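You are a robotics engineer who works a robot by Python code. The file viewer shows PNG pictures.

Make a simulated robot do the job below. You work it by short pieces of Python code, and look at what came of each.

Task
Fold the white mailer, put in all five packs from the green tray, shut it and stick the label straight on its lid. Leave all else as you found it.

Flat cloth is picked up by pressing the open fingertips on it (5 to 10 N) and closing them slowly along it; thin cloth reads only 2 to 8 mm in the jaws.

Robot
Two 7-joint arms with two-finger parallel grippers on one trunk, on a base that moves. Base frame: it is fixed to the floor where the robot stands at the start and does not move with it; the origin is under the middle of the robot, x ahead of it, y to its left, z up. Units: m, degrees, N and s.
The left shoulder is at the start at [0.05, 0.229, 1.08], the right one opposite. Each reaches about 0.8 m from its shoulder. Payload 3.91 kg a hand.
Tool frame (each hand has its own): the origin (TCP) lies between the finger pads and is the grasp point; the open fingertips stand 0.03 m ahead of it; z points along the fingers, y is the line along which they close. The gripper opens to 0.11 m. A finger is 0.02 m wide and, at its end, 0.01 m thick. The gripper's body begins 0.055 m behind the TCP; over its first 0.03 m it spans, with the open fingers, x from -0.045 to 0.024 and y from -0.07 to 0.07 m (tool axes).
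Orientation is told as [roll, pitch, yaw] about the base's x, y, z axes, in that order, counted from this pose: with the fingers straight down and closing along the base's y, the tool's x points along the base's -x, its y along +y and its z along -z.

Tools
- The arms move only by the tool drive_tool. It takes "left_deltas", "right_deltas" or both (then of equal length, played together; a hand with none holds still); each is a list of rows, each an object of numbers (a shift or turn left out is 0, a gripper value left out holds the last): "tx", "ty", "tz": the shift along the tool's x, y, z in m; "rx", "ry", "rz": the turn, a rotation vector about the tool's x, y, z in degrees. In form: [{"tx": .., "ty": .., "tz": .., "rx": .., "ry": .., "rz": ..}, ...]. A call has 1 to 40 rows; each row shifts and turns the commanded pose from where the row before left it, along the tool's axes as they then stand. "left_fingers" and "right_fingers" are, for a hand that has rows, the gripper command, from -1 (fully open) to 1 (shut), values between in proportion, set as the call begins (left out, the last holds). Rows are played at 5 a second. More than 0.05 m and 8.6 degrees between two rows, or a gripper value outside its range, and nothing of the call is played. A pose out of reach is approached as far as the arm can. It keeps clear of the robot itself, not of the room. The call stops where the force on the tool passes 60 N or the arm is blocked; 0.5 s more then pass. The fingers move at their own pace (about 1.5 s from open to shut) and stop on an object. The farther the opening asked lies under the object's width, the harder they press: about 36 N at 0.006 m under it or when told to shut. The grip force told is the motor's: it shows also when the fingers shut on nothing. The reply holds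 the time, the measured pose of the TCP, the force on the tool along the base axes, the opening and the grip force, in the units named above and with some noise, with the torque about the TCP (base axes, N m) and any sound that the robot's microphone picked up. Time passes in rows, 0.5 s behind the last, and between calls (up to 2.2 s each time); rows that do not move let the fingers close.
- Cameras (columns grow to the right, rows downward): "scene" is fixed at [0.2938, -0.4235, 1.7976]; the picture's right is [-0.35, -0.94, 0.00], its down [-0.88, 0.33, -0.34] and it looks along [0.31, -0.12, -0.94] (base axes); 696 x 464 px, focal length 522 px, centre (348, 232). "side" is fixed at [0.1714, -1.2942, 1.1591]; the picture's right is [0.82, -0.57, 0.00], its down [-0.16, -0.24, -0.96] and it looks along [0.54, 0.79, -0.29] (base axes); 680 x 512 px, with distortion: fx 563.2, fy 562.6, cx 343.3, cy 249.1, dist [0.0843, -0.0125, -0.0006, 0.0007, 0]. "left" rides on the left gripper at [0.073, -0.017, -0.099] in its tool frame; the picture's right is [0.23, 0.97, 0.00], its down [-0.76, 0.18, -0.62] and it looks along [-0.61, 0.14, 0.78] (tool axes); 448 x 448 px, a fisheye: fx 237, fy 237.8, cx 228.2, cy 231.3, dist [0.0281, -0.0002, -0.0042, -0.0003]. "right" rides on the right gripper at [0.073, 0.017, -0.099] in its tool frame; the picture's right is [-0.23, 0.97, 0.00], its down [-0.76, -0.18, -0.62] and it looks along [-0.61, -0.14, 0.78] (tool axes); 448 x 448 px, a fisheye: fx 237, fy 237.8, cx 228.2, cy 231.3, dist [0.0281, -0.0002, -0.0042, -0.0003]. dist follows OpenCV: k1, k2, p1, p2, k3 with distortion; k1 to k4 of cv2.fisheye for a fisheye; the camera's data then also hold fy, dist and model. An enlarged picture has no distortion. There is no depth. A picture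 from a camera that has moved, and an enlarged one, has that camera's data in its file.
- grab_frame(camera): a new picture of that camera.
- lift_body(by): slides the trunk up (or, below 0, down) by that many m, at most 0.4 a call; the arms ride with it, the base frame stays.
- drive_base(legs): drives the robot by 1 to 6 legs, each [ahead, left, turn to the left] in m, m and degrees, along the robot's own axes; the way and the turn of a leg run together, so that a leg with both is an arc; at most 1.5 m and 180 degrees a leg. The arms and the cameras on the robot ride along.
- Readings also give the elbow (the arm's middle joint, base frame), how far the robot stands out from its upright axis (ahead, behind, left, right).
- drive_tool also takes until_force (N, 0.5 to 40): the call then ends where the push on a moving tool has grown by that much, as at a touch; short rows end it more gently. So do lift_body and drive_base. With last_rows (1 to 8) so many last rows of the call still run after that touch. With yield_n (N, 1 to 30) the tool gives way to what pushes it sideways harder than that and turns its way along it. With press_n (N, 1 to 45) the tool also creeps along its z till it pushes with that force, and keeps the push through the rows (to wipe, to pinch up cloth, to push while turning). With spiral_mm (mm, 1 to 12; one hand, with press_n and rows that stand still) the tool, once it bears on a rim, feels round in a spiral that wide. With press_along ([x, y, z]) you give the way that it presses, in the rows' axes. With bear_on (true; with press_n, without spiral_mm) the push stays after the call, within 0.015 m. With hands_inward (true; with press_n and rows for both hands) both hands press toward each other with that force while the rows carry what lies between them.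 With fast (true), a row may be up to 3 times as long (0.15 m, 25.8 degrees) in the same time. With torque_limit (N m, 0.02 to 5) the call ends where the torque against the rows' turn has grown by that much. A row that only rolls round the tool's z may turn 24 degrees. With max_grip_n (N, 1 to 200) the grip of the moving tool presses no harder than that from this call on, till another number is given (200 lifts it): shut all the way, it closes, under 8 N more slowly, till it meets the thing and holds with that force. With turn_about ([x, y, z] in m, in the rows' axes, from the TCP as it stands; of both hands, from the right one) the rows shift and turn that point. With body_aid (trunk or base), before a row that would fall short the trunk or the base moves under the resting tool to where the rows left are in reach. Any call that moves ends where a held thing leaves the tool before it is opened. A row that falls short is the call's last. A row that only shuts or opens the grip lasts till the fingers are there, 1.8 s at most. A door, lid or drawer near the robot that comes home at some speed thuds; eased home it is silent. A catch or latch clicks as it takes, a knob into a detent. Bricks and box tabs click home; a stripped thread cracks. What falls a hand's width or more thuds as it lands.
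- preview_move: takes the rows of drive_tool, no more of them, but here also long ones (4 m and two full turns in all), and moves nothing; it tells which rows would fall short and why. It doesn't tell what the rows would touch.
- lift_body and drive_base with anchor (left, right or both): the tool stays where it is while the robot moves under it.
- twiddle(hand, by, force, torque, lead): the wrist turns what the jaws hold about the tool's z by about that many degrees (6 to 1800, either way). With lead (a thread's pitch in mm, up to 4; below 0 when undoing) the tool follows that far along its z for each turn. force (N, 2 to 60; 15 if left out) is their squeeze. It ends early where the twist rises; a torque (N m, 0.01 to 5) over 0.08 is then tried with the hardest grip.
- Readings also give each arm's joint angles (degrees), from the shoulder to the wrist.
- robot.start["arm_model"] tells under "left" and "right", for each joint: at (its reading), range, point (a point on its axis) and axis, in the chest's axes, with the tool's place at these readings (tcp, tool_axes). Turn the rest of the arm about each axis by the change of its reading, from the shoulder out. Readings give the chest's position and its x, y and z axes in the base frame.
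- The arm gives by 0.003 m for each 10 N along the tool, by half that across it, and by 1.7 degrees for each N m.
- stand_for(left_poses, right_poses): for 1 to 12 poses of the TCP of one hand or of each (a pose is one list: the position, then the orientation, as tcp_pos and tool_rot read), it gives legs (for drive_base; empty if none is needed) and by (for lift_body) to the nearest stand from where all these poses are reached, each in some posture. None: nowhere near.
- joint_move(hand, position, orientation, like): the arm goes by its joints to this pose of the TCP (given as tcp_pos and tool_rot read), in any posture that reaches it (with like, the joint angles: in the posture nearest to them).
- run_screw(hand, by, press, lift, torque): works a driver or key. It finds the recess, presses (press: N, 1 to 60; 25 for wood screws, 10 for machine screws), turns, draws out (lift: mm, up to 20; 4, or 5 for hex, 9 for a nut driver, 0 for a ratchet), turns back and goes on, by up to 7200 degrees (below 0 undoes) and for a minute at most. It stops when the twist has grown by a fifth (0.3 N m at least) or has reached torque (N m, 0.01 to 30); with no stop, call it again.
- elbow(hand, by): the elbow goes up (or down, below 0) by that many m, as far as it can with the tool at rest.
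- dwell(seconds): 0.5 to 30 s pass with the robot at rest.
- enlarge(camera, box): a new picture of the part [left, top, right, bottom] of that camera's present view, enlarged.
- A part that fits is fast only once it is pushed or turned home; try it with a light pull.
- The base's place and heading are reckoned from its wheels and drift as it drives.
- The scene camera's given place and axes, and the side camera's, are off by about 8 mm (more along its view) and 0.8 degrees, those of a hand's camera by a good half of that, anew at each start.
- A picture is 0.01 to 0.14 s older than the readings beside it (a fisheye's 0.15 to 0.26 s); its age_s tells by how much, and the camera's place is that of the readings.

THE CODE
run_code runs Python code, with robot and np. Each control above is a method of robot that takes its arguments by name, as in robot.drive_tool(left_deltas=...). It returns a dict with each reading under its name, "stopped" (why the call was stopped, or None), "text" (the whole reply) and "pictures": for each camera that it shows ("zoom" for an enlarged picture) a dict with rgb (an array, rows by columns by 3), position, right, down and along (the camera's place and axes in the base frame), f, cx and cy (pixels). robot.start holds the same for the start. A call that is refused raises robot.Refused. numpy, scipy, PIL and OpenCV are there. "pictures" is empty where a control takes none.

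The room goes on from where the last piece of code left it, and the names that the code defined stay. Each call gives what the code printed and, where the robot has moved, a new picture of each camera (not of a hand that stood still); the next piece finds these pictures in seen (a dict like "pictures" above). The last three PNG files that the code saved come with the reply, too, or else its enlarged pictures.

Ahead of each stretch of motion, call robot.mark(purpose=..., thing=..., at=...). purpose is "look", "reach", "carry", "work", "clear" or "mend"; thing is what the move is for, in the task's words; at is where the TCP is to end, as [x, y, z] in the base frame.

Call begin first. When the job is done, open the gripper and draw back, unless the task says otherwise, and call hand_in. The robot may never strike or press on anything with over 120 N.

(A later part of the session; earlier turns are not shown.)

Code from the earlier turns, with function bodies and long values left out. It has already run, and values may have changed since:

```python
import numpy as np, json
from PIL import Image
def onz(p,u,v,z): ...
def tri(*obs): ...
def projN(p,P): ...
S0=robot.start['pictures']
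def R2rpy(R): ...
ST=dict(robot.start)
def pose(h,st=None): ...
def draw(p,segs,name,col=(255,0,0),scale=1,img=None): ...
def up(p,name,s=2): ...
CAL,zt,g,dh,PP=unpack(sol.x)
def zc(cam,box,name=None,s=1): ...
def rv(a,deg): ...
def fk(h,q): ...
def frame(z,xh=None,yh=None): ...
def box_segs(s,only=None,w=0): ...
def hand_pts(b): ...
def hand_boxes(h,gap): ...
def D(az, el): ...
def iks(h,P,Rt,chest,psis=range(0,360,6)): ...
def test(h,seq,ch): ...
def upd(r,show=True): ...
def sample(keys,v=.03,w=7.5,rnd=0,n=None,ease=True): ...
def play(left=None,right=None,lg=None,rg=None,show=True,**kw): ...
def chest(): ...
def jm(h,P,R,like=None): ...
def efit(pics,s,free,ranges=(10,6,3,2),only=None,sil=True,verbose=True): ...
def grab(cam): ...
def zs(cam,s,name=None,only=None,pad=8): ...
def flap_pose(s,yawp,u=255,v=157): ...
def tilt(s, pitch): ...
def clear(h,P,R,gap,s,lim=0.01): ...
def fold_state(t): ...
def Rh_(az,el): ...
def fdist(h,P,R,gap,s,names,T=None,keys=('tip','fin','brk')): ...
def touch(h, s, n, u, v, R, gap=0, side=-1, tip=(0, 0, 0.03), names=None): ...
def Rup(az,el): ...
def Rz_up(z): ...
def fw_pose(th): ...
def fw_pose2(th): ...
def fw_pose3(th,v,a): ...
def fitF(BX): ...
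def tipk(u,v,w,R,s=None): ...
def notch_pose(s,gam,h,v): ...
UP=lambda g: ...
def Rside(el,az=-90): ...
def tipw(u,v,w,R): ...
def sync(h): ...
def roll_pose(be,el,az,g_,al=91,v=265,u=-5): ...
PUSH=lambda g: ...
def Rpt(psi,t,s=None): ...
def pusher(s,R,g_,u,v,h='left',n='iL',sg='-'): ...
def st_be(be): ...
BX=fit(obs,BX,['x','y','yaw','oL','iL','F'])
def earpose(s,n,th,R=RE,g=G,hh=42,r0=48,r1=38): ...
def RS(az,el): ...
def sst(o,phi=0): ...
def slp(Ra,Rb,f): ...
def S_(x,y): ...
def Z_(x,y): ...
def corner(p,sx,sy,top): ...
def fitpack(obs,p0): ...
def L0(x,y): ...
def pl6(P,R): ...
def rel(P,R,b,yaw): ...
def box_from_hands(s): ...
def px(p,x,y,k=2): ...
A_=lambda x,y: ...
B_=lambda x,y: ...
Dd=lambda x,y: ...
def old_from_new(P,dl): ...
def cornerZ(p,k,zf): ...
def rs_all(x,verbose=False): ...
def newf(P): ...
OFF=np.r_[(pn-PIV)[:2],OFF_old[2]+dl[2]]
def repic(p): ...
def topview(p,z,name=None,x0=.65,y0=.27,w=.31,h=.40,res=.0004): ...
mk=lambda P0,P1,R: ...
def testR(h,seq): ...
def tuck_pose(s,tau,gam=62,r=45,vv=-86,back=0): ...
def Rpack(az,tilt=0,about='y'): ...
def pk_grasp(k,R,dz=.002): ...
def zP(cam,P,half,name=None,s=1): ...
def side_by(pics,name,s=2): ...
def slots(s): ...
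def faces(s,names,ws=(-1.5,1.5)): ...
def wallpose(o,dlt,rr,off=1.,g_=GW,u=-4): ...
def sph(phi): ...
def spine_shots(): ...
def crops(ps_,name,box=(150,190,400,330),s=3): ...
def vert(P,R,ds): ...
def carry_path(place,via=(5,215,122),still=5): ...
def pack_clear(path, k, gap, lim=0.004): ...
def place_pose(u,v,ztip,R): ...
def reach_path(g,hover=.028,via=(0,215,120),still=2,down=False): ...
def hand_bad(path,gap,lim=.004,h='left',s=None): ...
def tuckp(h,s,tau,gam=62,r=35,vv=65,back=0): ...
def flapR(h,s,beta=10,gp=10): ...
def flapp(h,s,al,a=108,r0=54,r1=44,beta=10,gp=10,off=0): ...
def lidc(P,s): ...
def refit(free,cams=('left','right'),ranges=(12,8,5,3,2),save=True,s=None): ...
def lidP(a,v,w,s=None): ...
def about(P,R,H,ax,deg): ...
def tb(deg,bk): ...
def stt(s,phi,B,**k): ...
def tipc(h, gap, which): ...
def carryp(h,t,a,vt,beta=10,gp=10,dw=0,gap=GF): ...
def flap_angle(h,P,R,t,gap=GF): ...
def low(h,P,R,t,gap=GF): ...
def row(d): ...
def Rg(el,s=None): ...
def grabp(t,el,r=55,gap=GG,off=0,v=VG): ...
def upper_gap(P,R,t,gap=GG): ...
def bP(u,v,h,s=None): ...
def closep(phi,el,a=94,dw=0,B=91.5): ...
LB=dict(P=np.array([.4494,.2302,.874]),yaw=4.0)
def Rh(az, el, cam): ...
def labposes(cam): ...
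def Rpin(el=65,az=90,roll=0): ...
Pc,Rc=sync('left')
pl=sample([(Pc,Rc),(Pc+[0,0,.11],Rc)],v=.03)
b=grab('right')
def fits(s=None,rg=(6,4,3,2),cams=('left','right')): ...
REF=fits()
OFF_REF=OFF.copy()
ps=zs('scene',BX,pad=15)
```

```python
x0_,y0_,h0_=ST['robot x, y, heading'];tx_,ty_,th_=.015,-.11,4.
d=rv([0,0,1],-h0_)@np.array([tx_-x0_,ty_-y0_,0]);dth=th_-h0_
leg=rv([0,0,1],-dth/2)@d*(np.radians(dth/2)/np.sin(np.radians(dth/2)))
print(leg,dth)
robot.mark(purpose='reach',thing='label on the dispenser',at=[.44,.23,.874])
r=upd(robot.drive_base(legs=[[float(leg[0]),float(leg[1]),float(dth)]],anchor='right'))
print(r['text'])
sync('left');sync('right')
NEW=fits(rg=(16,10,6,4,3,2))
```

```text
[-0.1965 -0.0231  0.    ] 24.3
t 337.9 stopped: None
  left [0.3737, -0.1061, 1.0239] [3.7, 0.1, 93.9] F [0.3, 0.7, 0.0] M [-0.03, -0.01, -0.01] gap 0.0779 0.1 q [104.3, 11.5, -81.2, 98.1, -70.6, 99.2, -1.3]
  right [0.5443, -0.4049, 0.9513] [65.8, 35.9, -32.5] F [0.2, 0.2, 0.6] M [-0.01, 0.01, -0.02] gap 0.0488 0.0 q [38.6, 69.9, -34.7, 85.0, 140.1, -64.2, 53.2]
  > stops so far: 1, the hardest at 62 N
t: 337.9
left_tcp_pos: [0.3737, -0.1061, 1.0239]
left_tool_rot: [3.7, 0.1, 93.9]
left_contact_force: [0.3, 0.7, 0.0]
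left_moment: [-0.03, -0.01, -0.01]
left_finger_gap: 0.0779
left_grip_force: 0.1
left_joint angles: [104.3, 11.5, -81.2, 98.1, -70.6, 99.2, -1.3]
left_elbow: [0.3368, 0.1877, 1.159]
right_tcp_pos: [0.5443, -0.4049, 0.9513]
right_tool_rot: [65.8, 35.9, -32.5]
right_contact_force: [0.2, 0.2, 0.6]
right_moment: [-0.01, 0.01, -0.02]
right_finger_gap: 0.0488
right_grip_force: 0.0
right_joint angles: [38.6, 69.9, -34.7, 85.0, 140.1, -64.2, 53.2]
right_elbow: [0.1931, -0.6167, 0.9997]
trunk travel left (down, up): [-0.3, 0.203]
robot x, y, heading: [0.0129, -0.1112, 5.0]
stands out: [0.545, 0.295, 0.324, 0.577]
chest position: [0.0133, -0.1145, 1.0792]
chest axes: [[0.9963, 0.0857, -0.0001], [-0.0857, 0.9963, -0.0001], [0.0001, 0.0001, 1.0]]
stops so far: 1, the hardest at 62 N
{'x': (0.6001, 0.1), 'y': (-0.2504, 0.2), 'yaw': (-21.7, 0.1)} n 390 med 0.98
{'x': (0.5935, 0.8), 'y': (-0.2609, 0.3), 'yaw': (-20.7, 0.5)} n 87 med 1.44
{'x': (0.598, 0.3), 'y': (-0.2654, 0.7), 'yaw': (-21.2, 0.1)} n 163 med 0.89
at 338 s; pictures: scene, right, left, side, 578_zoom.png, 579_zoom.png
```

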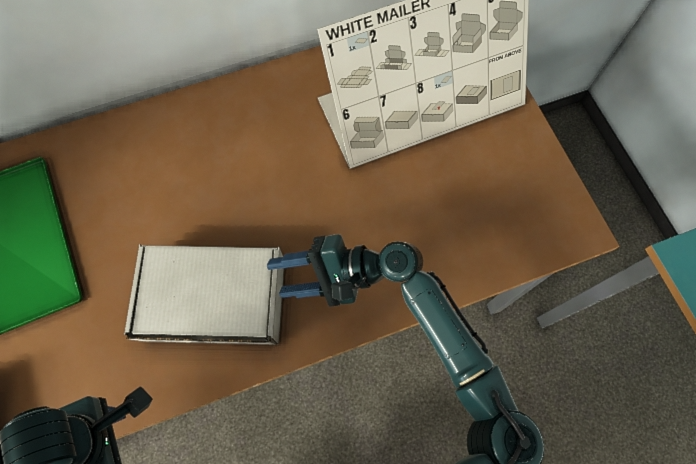

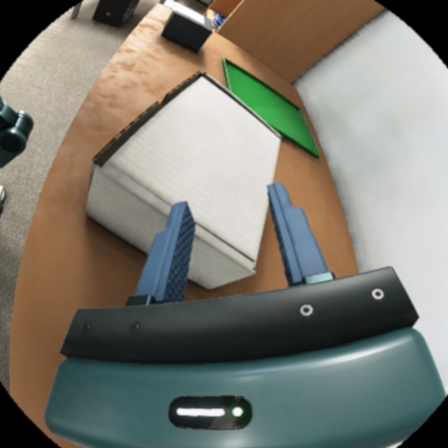

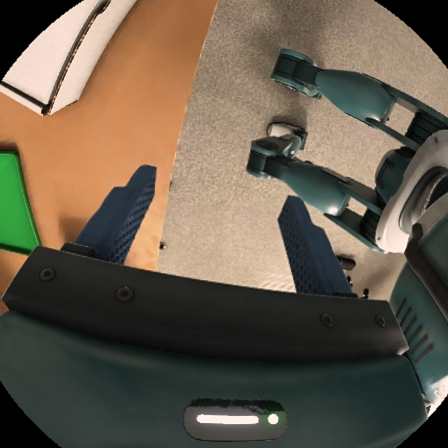

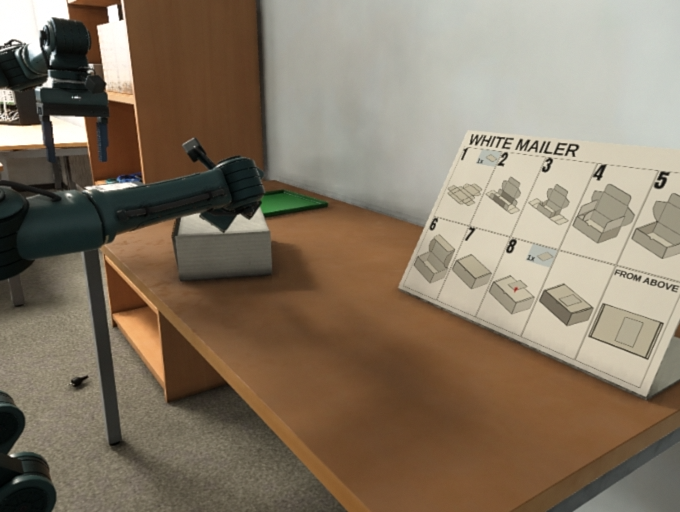

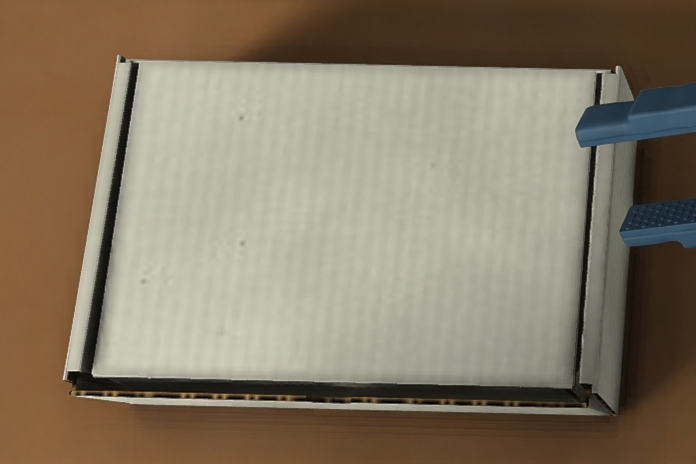

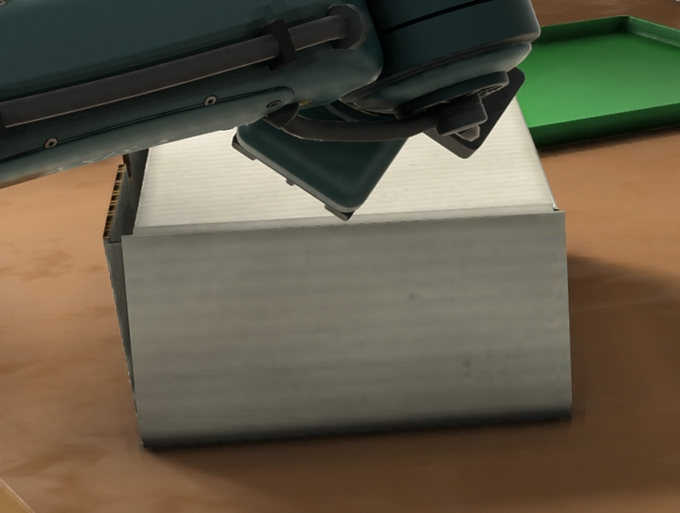

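```python
t=dict(BX);t.update(x=.596,y=-.263,yaw=-21.1)
pL_,pR_=grab('left'),grab('right')
sH=efit([pL_,pR_],t,['x','y','yaw'],ranges=(6,4,3,2))
im=Image.new('RGB',(1792,896))
for i,p in enumerate((pL_,pR_)): im.paste(draw(p,box_segs(sH,['lid','sL','sR','F','B','oL','oR']),None,scale=2),(896*i,0))
im.save('a.png')
now=robot.grab_frame(camera='side')['pictures']['side']['rgb']
Image.fromarray(np.hstack([S0['side']['rgb'][300:460,20:180],now[300:460,20:180]])).resize((960,480)).save('b.png')
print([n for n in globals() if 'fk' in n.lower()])
```

```text
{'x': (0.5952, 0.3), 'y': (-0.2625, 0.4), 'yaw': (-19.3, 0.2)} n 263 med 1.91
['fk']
at 338 s; pictures: a.png, b.png
```

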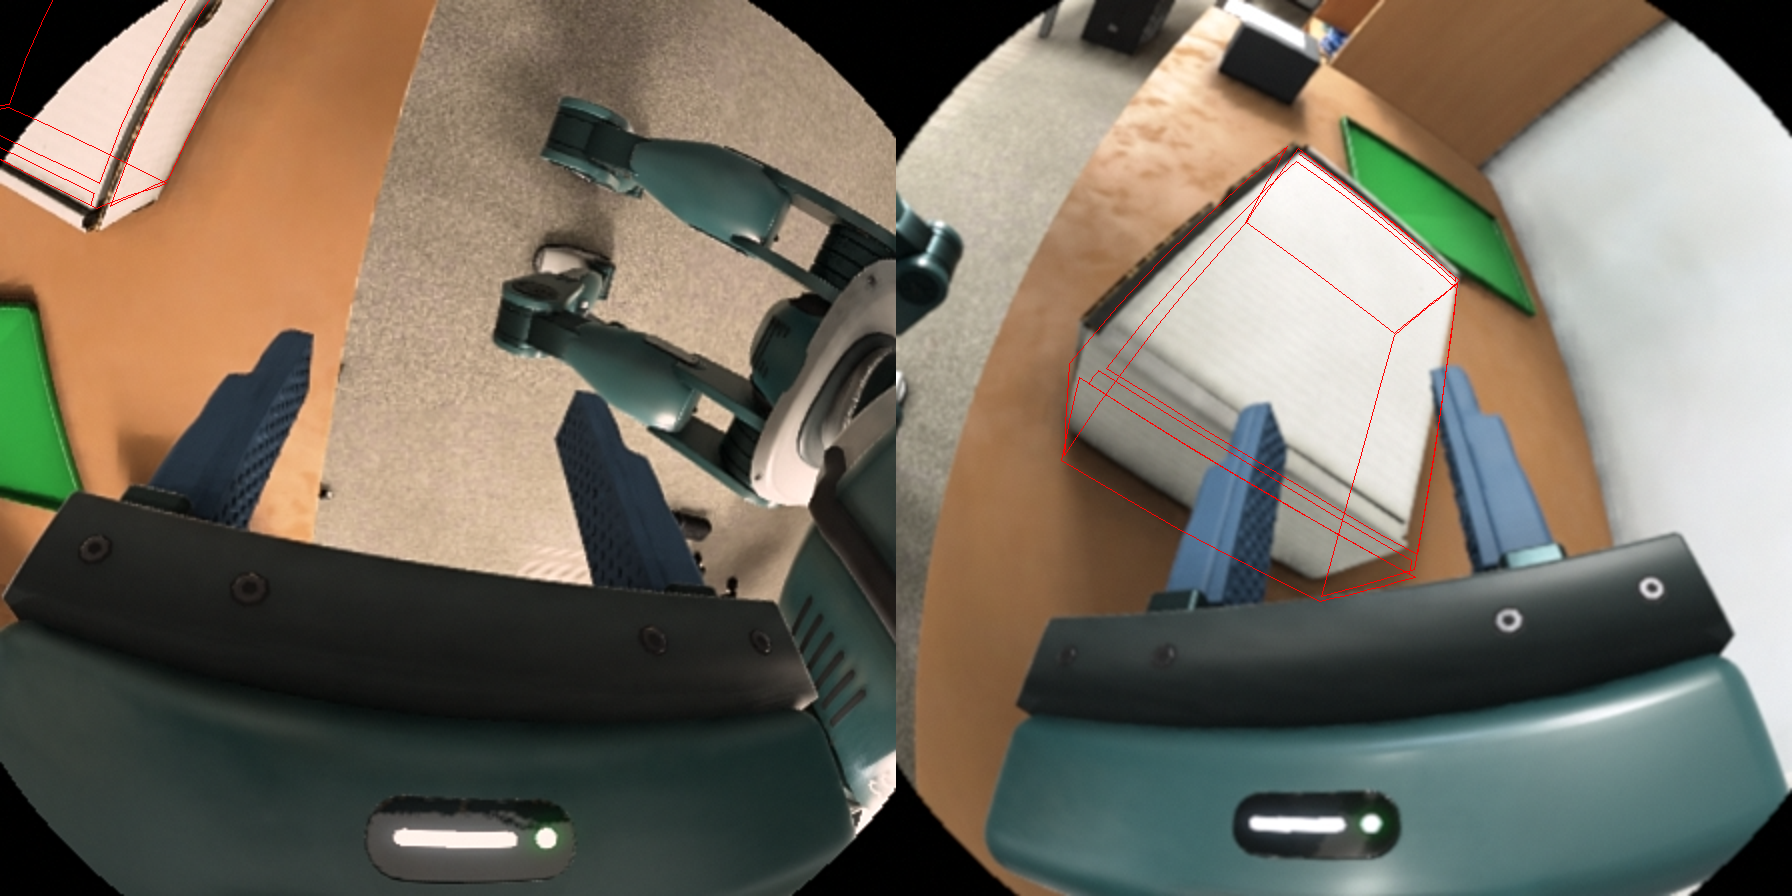

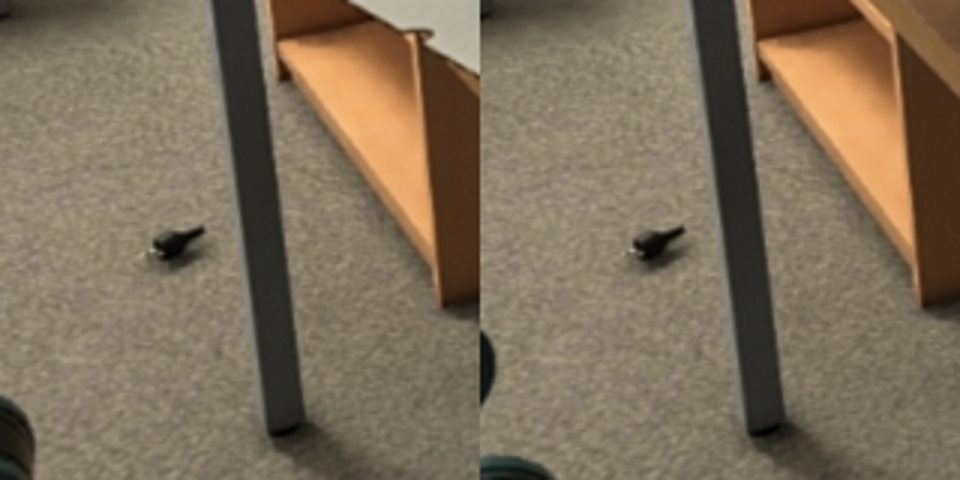

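```python
t=dict(BX);t.update(x=.600,y=-.249,yaw=-21.)
for p in([pL_],[pR_]): efit(p,t,['x','y','yaw'],ranges=(5,4,3,2))
sH=efit([pL_,pR_],t,['x','y','yaw'],ranges=(5,4,3,2))
im=Image.new('RGB',(1792,896))
for i,p in enumerate((pL_,pR_)): im.paste(draw(p,box_segs(sH,['lid','sL','sR','F','B','oL','oR']),None,scale=2),(896*i,0))
im.save('a.png')
```

```text
{'x': (0.5963, 0.5), 'y': (-0.2511, 0.3), 'yaw': (-22.3, 0.3)} n 101 med 1.09
{'x': (0.5965, 0.3), 'y': (-0.2464, 0.3), 'yaw': (-21.3, 0.2)} n 204 med 1.27
{'x': (0.5971, 0.2), 'y': (-0.2487, 0.2), 'yaw': (-21.7, 0.1)} n 315 med 1.64
at 338 s; pictures: a.png
```

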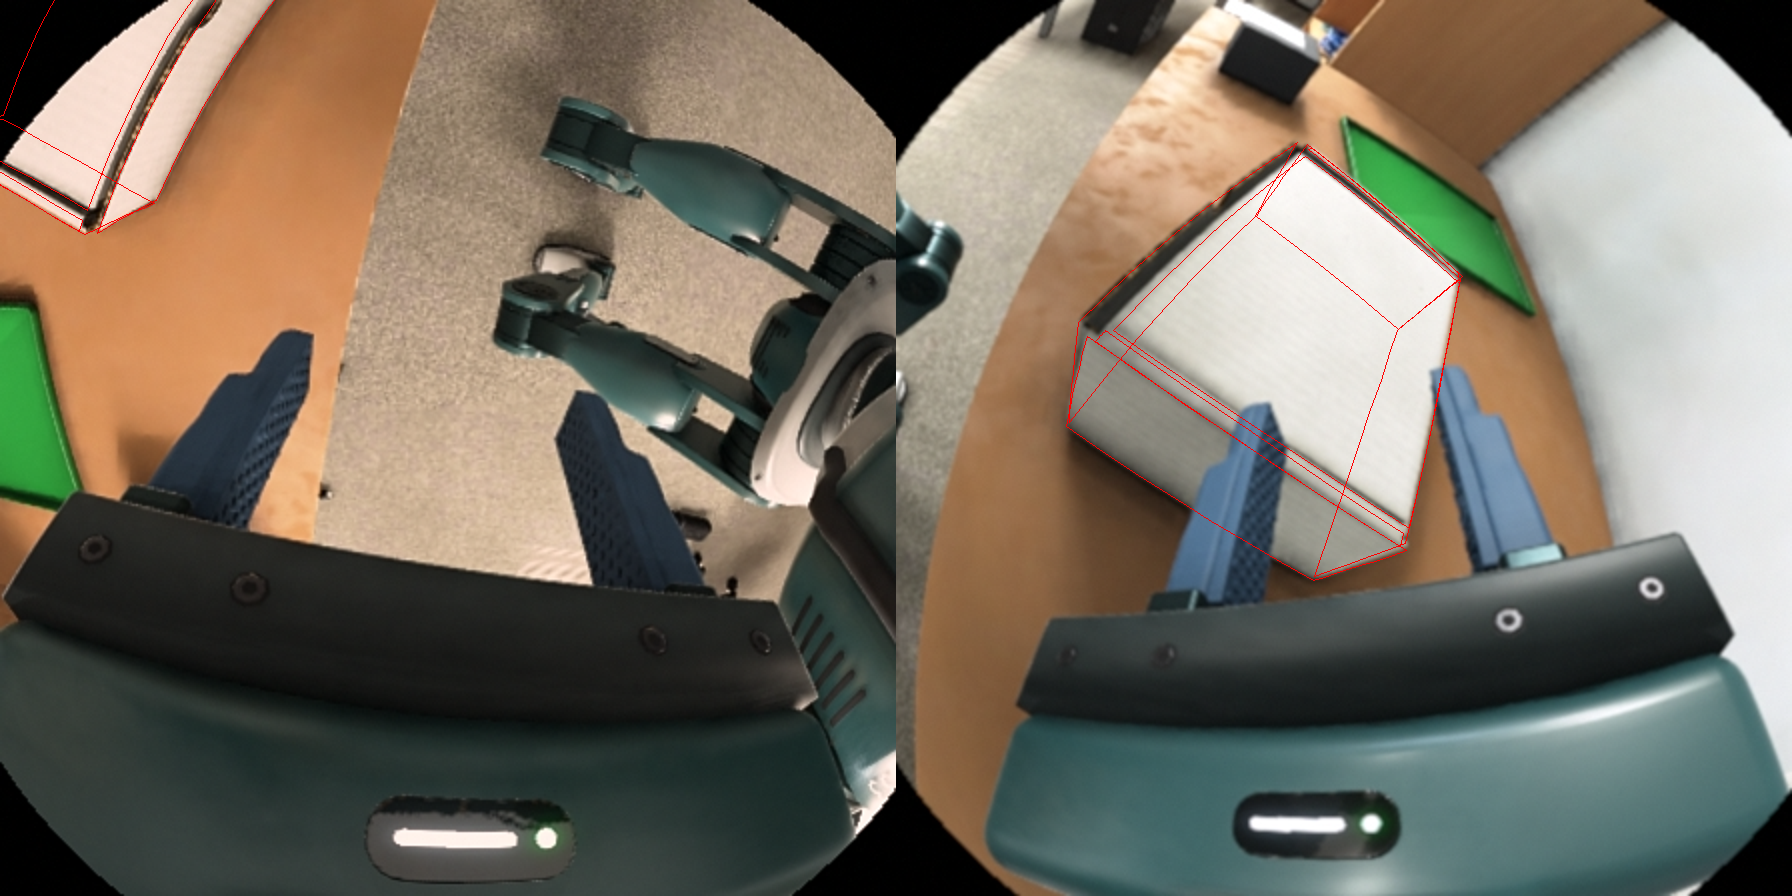

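```python
dO=np.array([-.0035,.0019,0]);OFF=OFF_REF+dO
BX.update(x=.597,y=-.2486,yaw=-21.55);LB['P']=np.array([.4494,.2302,.874])+dO
Rl_=Rh(LB['yaw'],0,1);Gl=LB['P']-Rl_[:,2]*.01
Ppre=Gl-Rl_[:,2]*.052
ch=chest();hd=ST['robot x, y, heading'][2];Rz=rv([0,0,1],hd)
so=iks('left',*rel(Ppre,Rl_,ch[:2],hd),np.array([0,0,ch[2]]),range(60,186,6))
q0=np.array(ST['left_joint angles'])
cands=[s_ for s_ in so if s_[1][5]<0]
for s_ in cands: print(s_[0],np.round(s_[1]).astype(int),'elbow',np.round(Rz@s_[2]+np.r_[ch[:2],0],3))
def jpath(h,qa,qb,n=13):
    for f in np.linspace(0,1,n):
        P,R,pts_,_=fk(h,qa+(qb-qa)*f);P=Rz@P+ch;R=Rz@R
        allp=np.vstack([hand_pts(b)@R.T+P for b in hand_boxes(h,.078).values()])
        print(round(f,2),np.round(P,3),'z',np.round(R[:,2],2),'maxx',round(allp[:,0].max(),3),'minz',round(allp[:,2].min(),3),'elb',np.round(Rz@pts_[3]+ch,2))
print()
for ps in(96,126):
    qb=[s_ for s_ in cands if s_[0]==ps][0][1];print(ps,np.round(qb));jpath('left',q0,qb)
```

```text
60 [  85   79 -141  135  -58  -74   37] elbow [0.084 0.425 1.058]
66 [  56   83 -110  135  -59  -69   34] elbow [0.061 0.426 1.041]
72 [ 14  82 -65 135 -60 -64  31] elbow [0.039 0.424 1.024]
78 [168 101 144 135 -60 -59  27] elbow [0.017 0.419 1.006]
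78 [-12  79 -37 135 -60 -59  27] elbow [0.017 0.419 1.006]
84 [-24  74 -23 135 -61 -54  24] elbow [-0.003  0.411  0.987]
90 [-29  69 -15 135 -61 -49  21] elbow [-0.022  0.401  0.968]
96 [-32  64 -10 135 -60 -44  17] elbow [-0.039  0.388  0.949]
102 [-34  58  -6 135 -59 -40  13] elbow [-0.055  0.373  0.931]
108 [-35  53  -3 135 -57 -35   8] elbow [-0.068  0.355  0.913]
114 [-35  47   0 135 -55 -30   2] elbow [-0.08   0.336  0.895]
120 [-35  42   2 135 -50 -26  -5] elbow [-0.089  0.314  0.878]
126 [-34  36   4 135 -44 -22 -15] elbow [-0.096  0.292  0.862]
132 [-34  31   7 135 -34 -18 -28] elbow [-0.1    0.267  0.848]
138 [-33  26   9 135 -19 -16 -45] elbow [-0.102  0.242  0.834]
144 [-32  20  11 135  -1 -15 -67] elbow [-0.102  0.216  0.823]
150 [-31  15  13 135  18 -15 -88] elbow [-0.099  0.19   0.812]
156 [ -29   10   15  135   33  -18 -106] elbow [-0.093  0.163  0.804]
162 [ -28    4   18  135   43  -21 -119] elbow [-0.085  0.136  0.797]
168 [ -26   -1   20  135   50  -25 -129] elbow [-0.075  0.11   0.792]
174 [ -24   -6   23  135   54  -30 -136] elbow [-0.063  0.084  0.789]
180 [ -22  -11   25  135   57  -35 -142] elbow [-0.048  0.06   0.788]

96 [-32.  64. -10. 135. -60. -44.  17.]
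0.0 [ 0.374 -0.107  1.022] z [-0.06 -0.01 -1.  ] maxx 0.438 minz 0.989 elb [0.34 0.19 1.16]
0.08 [ 0.364 -0.135  1.002] z [-0.2  -0.33 -0.92] maxx 0.454 minz 0.96 elb [0.34 0.21 1.1 ]
0.17 [ 0.361 -0.154  0.997] z [-0.28 -0.61 -0.75] maxx 0.472 minz 0.95 elb [0.33 0.23 1.04]
0.25 [ 0.369 -0.16   1.   ] z [-0.26 -0.82 -0.51] maxx 0.48 minz 0.951 elb [0.31 0.25 0.99]
0.33 [ 0.386 -0.15   1.003] z [-0.15 -0.95 -0.27] maxx 0.498 minz 0.954 elb [0.28 0.27 0.94]
0.42 [ 0.41  -0.124  1.   ] z [ 0.04 -1.   -0.06] maxx 0.506 minz 0.944 elb [0.23 0.29 0.91]
0.5 [ 0.433 -0.085  0.989] z [ 0.27 -0.96  0.09] maxx 0.508 minz 0.917 elb [0.19 0.31 0.88]
0.58 [ 0.45  -0.034  0.969] z [ 0.5  -0.85  0.16] maxx 0.495 minz 0.884 elb [0.14 0.32 0.87]
0.67 [0.457 0.022 0.944] z [ 0.7  -0.69  0.17] maxx 0.496 minz 0.86 elb [0.09 0.34 0.87]
0.75 [0.452 0.08  0.919] z [ 0.85 -0.5   0.14] maxx 0.49 minz 0.845 elb [0.05 0.35 0.88]
0.83 [0.436 0.136 0.897] z [ 0.95 -0.3   0.09] maxx 0.472 minz 0.831 elb [0.01 0.37 0.89]
0.92 [0.412 0.186 0.882] z [ 0.99 -0.11  0.04] maxx 0.445 minz 0.821 elb [-0.02  0.38  0.92]
1.0 [0.384 0.228 0.874] z [1.   0.07 0.  ] maxx 0.415 minz 0.817 elb [-0.04  0.39  0.95]
126 [-34.  36.   4. 135. -44. -22. -15.]
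0.0 [ 0.374 -0.107  1.022] z [-0.06 -0.01 -1.  ] maxx 0.438 minz 0.989 elb [0.34 0.19 1.16]
0.08 [ 0.348 -0.143  1.007] z [-0.24 -0.3  -0.92] maxx 0.444 minz 0.965 elb [0.34 0.2  1.1 ]
0.17 [ 0.33  -0.17   1.012] z [-0.37 -0.57 -0.74] maxx 0.458 minz 0.965 elb [0.34 0.21 1.04]
0.25 [ 0.325 -0.182  1.028] z [-0.42 -0.77 -0.47] maxx 0.468 minz 0.982 elb [0.32 0.22 0.98]
0.33 [ 0.335 -0.179  1.047] z [-0.37 -0.91 -0.18] maxx 0.47 minz 1.005 elb [0.29 0.23 0.93]
0.42 [ 0.357 -0.159  1.061] z [-0.22 -0.97  0.09] maxx 0.475 minz 0.987 elb [0.26 0.24 0.89]
0.5 [ 0.386 -0.124  1.062] z [ 0.   -0.96  0.3 ] maxx 0.484 minz 0.942 elb [0.21 0.25 0.85]
0.58 [ 0.415 -0.076  1.049] z [ 0.26 -0.87  0.42] maxx 0.488 minz 0.903 elb [0.16 0.26 0.83]
0.67 [ 0.437 -0.019  1.022] z [ 0.51 -0.73  0.45] maxx 0.483 minz 0.873 elb [0.11 0.26 0.81]
0.75 [0.446 0.043 0.985] z [ 0.73 -0.55  0.4 ] maxx 0.493 minz 0.852 elb [0.05 0.27 0.81]
0.83 [0.439 0.108 0.945] z [ 0.89 -0.35  0.29] maxx 0.483 minz 0.839 elb [-0.    0.28  0.82]
0.92 [0.418 0.17  0.906] z [ 0.98 -0.14  0.15] maxx 0.456 minz 0.832 elb [-0.05  0.28  0.83]
1.0 [0.384 0.228 0.874] z [1.   0.07 0.  ] maxx 0.415 minz 0.817 elb [-0.1   0.29  0.86]
at 338 s; pictures: none, as the robot has not moved
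```

```python
for xy in((690,525),(735,585),(326,492)): print(np.round(onz(*px(pL_,*xy),0.02),2))
up(zc('side',[0,0,240,181]),'a.png',1)
up(zc('right',[40,0,240,200]),'b.png',2)
```

```text
[-0.9   0.72  0.02]
[-1.47  1.04  0.02]
[0.43 0.87 0.02]
at 338 s; pictures: a.png, b.png
```

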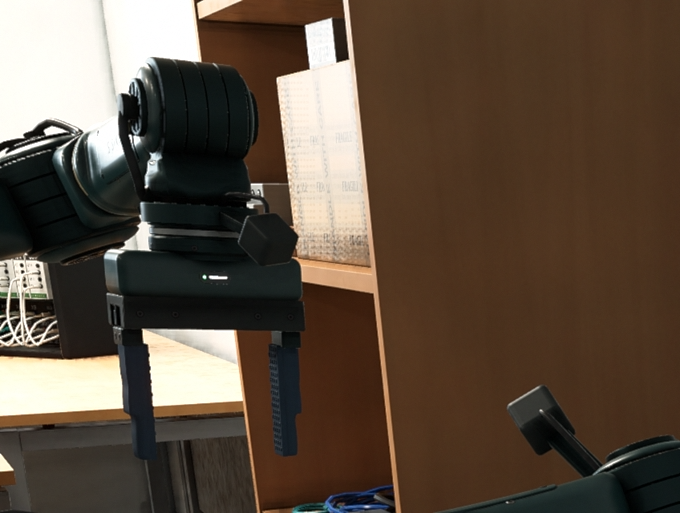

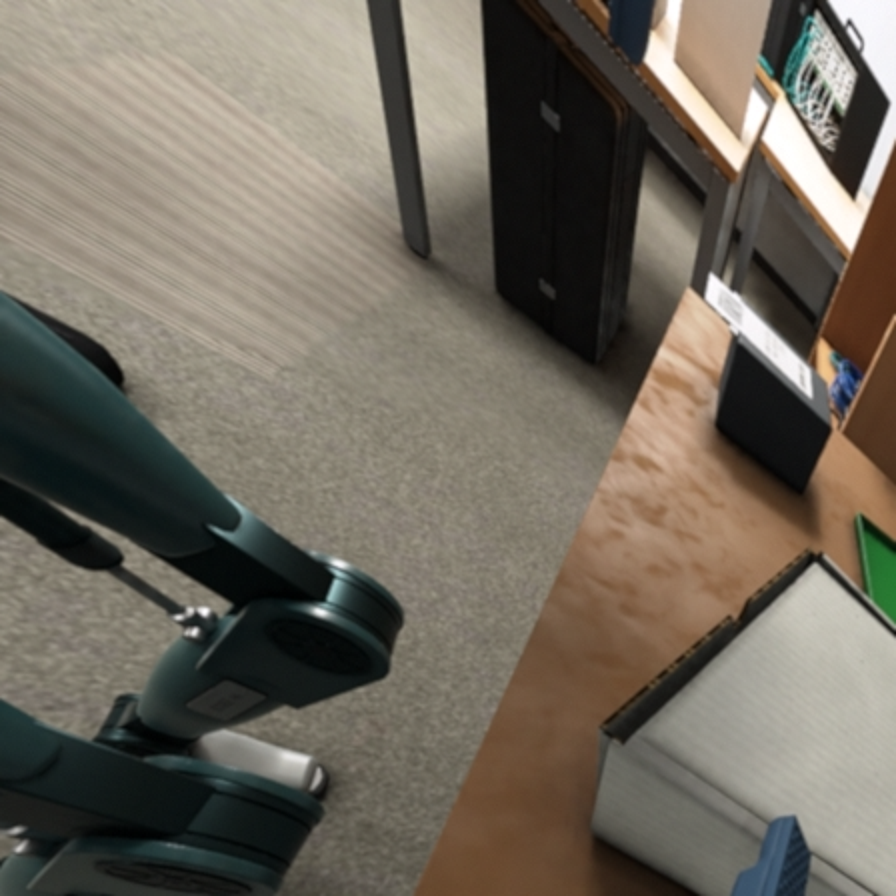

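```python
Ppre=Gl-Rl_[:,2]*.058
robot.mark(purpose='reach',thing='label on the dispenser',at=[round(float(x),3) for x in Gl])
r=jm('left',Ppre,Rl_,like=[-32,64,-10,136,-60,-44,17])
print(ST['left_elbow'])
pa=zP('side',np.array([.47,.225,.865]),55,'a.png',s=2)
pl_=zP('left',LB['P']+[.02,0,0],70,'b.png',s=2)
pc=zP('right',np.array([.48,.225,.87]),45,'c.png',s=2)
```

```text
t 342.9 stopped: None
  left [0.3774, 0.2283, 0.8744] [89.9, 0.0, -86.3] F [-0.1, 0.0, 0.5] M [-0.04, 0.0, -0.01] gap 0.0779 0.0 q [-35.4, 61.5, -6.8, 135.2, -61.1, -42.4, 16.1]
  right [0.5439, -0.4049, 0.9514] [65.8, 35.9, -32.5] F [-0.1, -0.6, -0.3] M [-0.03, -0.02, 0.01] gap 0.0488 0.1 q [38.7, 70.0, -34.7, 85.1, 140.1, -64.2, 53.4]
  > stops so far: 1, the hardest at 62 N
[-0.0528, 0.3808, 0.9425]
at 343 s; pictures: scene, left, side, a.png, b.png, c.png
```

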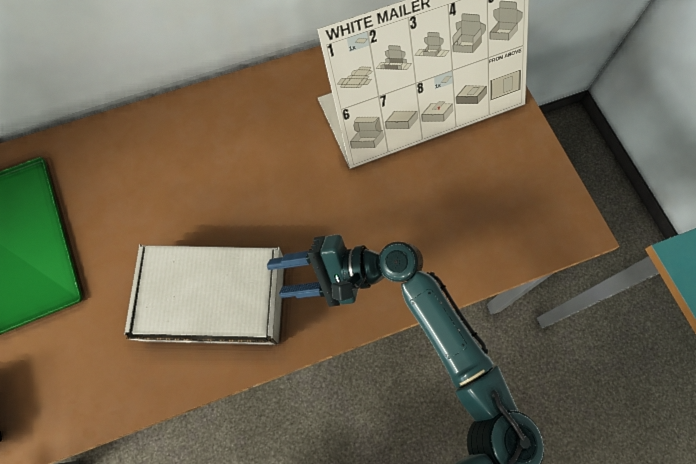

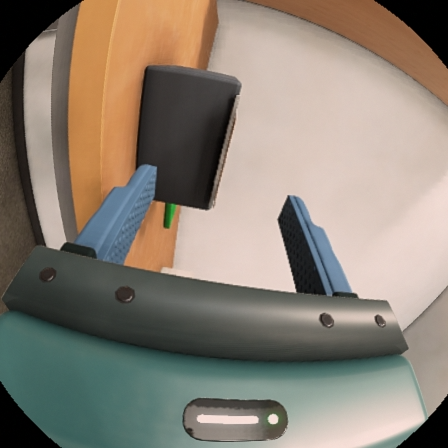

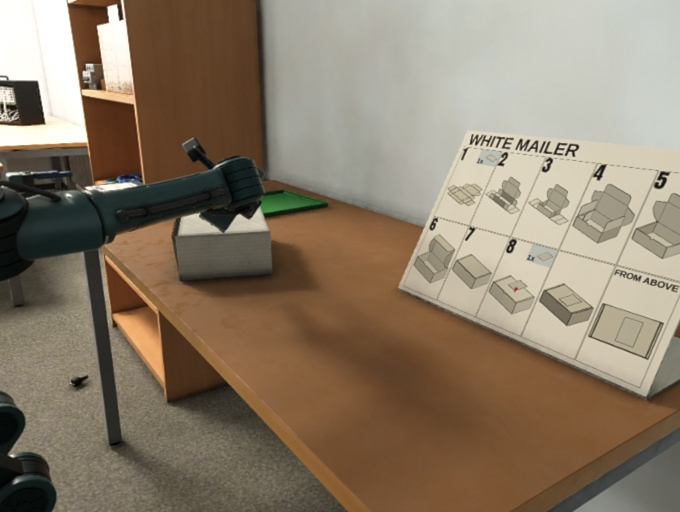

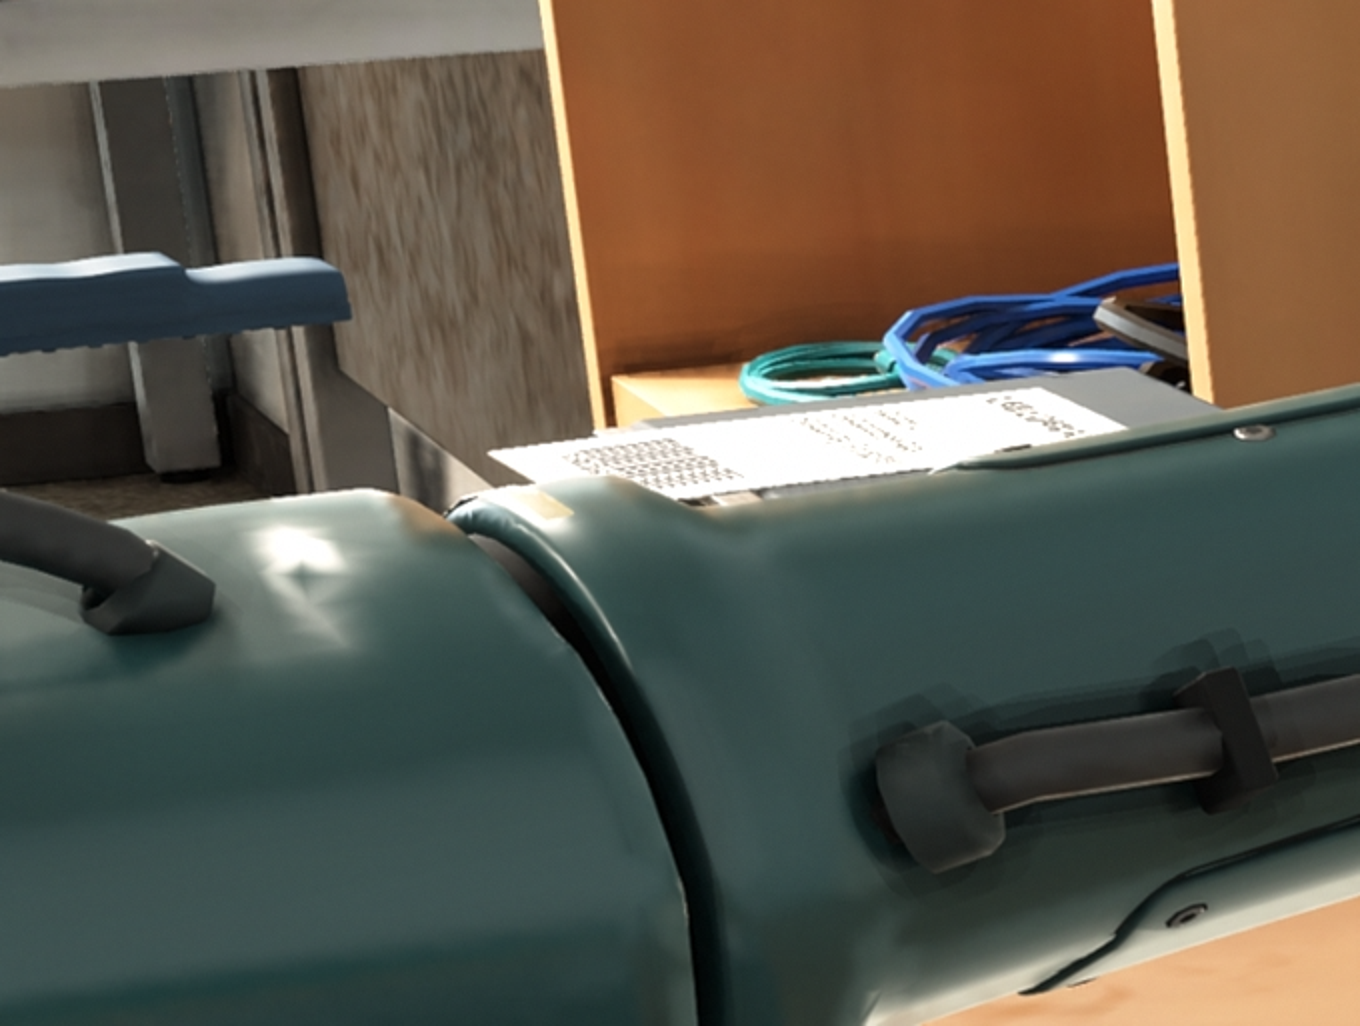

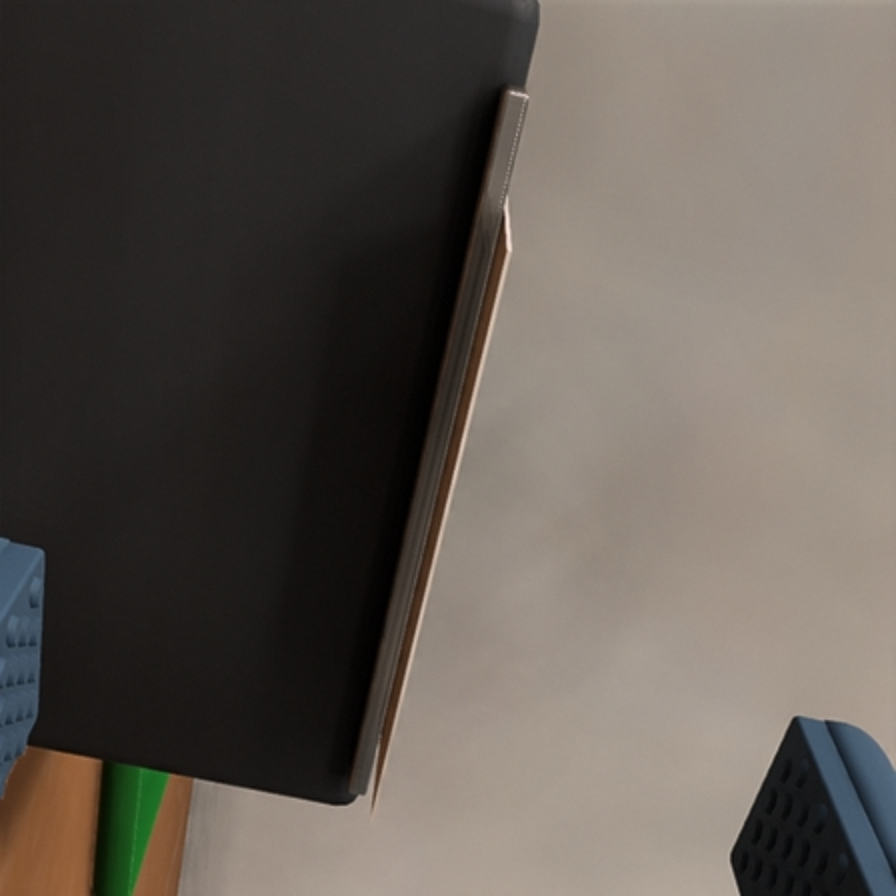

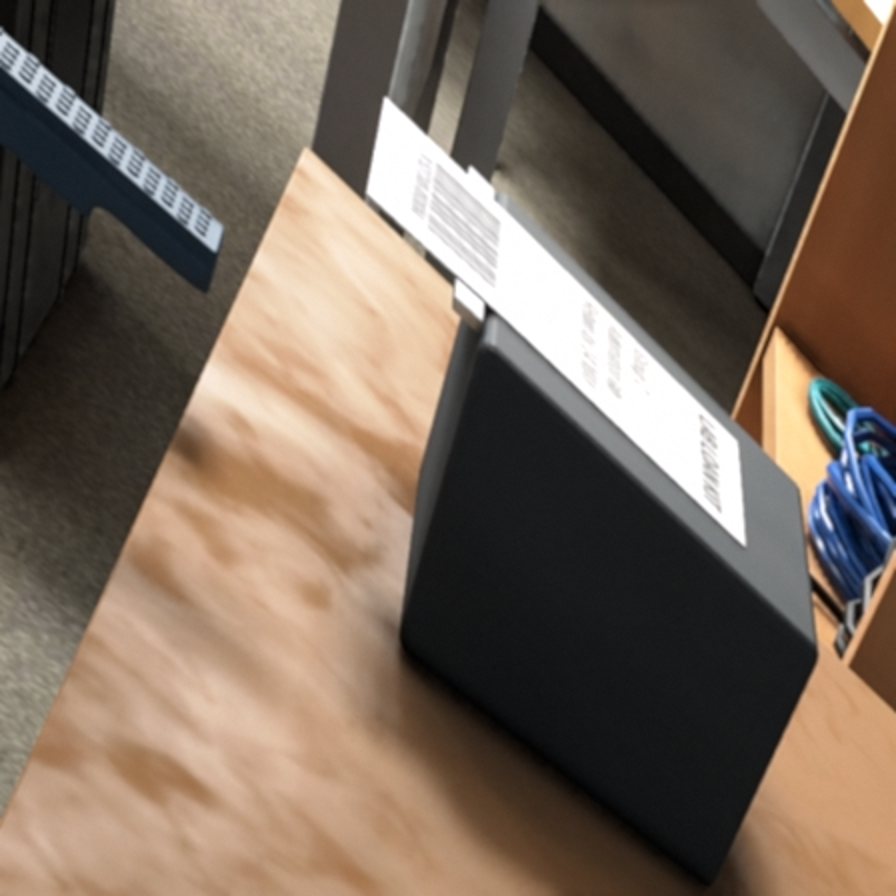

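```python
P,R=pose('left')
tl=lambda X:np.round((X-P)@R*1000,1)
for n,obs in (('NF',[px(pl_,372,815),px(pc,367,195)]),('FF',[px(pl_,509,250),px(pc,386,97),px(pa,486,451)]),('FF2',[px(pl_,509,250),px(pa,486,451)]),('plate L',[px(pl_,527,94),px(pa,594,430)]),('plate R',[px(pl_,362,794),px(pc,454,291)])):
    X,e=tri(*obs);print(n,np.round(X,4),tl(X),np.round(np.array(e)*1000,1))
g_=ST['left_finger_gap']/2
print('side upper tip',projN(pa,np.array([P+R@[-.01,g_,.03]])),(350/2,319/2))
print('right lower tip',projN(pc,np.array([P+R@[-.01,-g_,.03]])),(216/2,253/2), 'mm/px',np.linalg.norm(P-pc['position'])/pc['f']*1000,np.linalg.norm(P-pa['position'])/pa['f']*1000)
print('left tips',projN(pl_,np.array([P+R@[.01,-g_,.03],P+R@[.01,g_,.03]])),(45/2,548/2),(796/2,716/2))
for z in(.874,):
    C=[onz(*px(pc,*c_1),z) for c_1 in((367,195),(386,97),(735,437),(746,546))]
    print(z,np.round(C,4)[:,:2].tolist(),[round(float(np.linalg.norm(C[i]-C[(i+1)%4]))*1000,1) for i in range(4)],np.degrees(np.arctan2(*(C[3]-C[0])[[1,0]])),np.degrees(np.arctan2(*(C[1]-C[0])[[1,0]])))
```

```text
NF [0.4475 0.1901 0.8723] [-42.6  -1.9  67.5] [0.9 0.9]
FF [0.4433 0.2684 0.8733] [35.8 -1.  68.4] [1.4 0.5 1.9]
FF2 [0.4433 0.2684 0.8735] [35.8 -0.8 68.3] [1.6 1.6]
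plate L [0.4673 0.2827 0.8731] [48.5 -1.1 93.2] [1.6 1.6]
plate R [0.4713 0.1802 0.8723] [-54.1  -1.9  90.6] [1.6 1.6]
side upper tip (array([160.3669]), array([159.5243])) (175.0, 159.5)
right lower tip (array([95.3712]), array([103.0364])) (108.0, 126.5) mm/px 0.9889277867569258 0.44449630219397585
left tips (array([ 46.8338, 417.2675]), array([259.7703, 342.0716])) (22.5, 274.0) (398.0, 358.0)
0.874 [[0.4477, 0.1873], [0.4436, 0.2631], [0.5551, 0.2737], [0.5604, 0.1985]] [75.8, 111.9, 75.3, 113.2] 5.673302832539071 93.08725378712876
at 343 s; pictures: none, as the robot has not moved
```

```python
def fsegs(h,gap=None,names=('tip+','tip-')):
    P,R=pose(h);gap=ST[h+'_finger_gap'] if gap is None else gap;out=[]
    for k,b in hand_boxes(h,gap).items():
        if k not in names: continue
        V={(i,j,l):P+R@np.array([b[i],b[2+j],b[4+l]]) for i in(0,1) for j in(0,1) for l in(0,1)}
        out+=[(V[a],V[c_1]) for a in V for c_1 in V if a<c_1 and sum(x!=y for x,y in zip(a,c_1))==1]
    return out
draw(pa,fsegs('left'),'a.png',scale=2)
draw(grab('left'),fsegs('left'),'b.png',scale=2)
draw(pc,fsegs('left'),'c.png',scale=2)
print(CAL)
```

```text
{'scene': array([ 0.0049, -0.0055, -0.0005, -0.0017,  0.0011,  0.0012]), 'side': array([-0.0079, -0.0027, -0.0033, -0.0016, -0.0015,  0.0003]), 'left': array([ 0.0027,  0.0042, -0.0034,  0.0024,  0.0023,  0.0076]), 'right': array([-0.0058,  0.0048, -0.0048, -0.0006, -0.0062,  0.0023])}
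at 343 s; pictures: a.png, b.png, c.png
```

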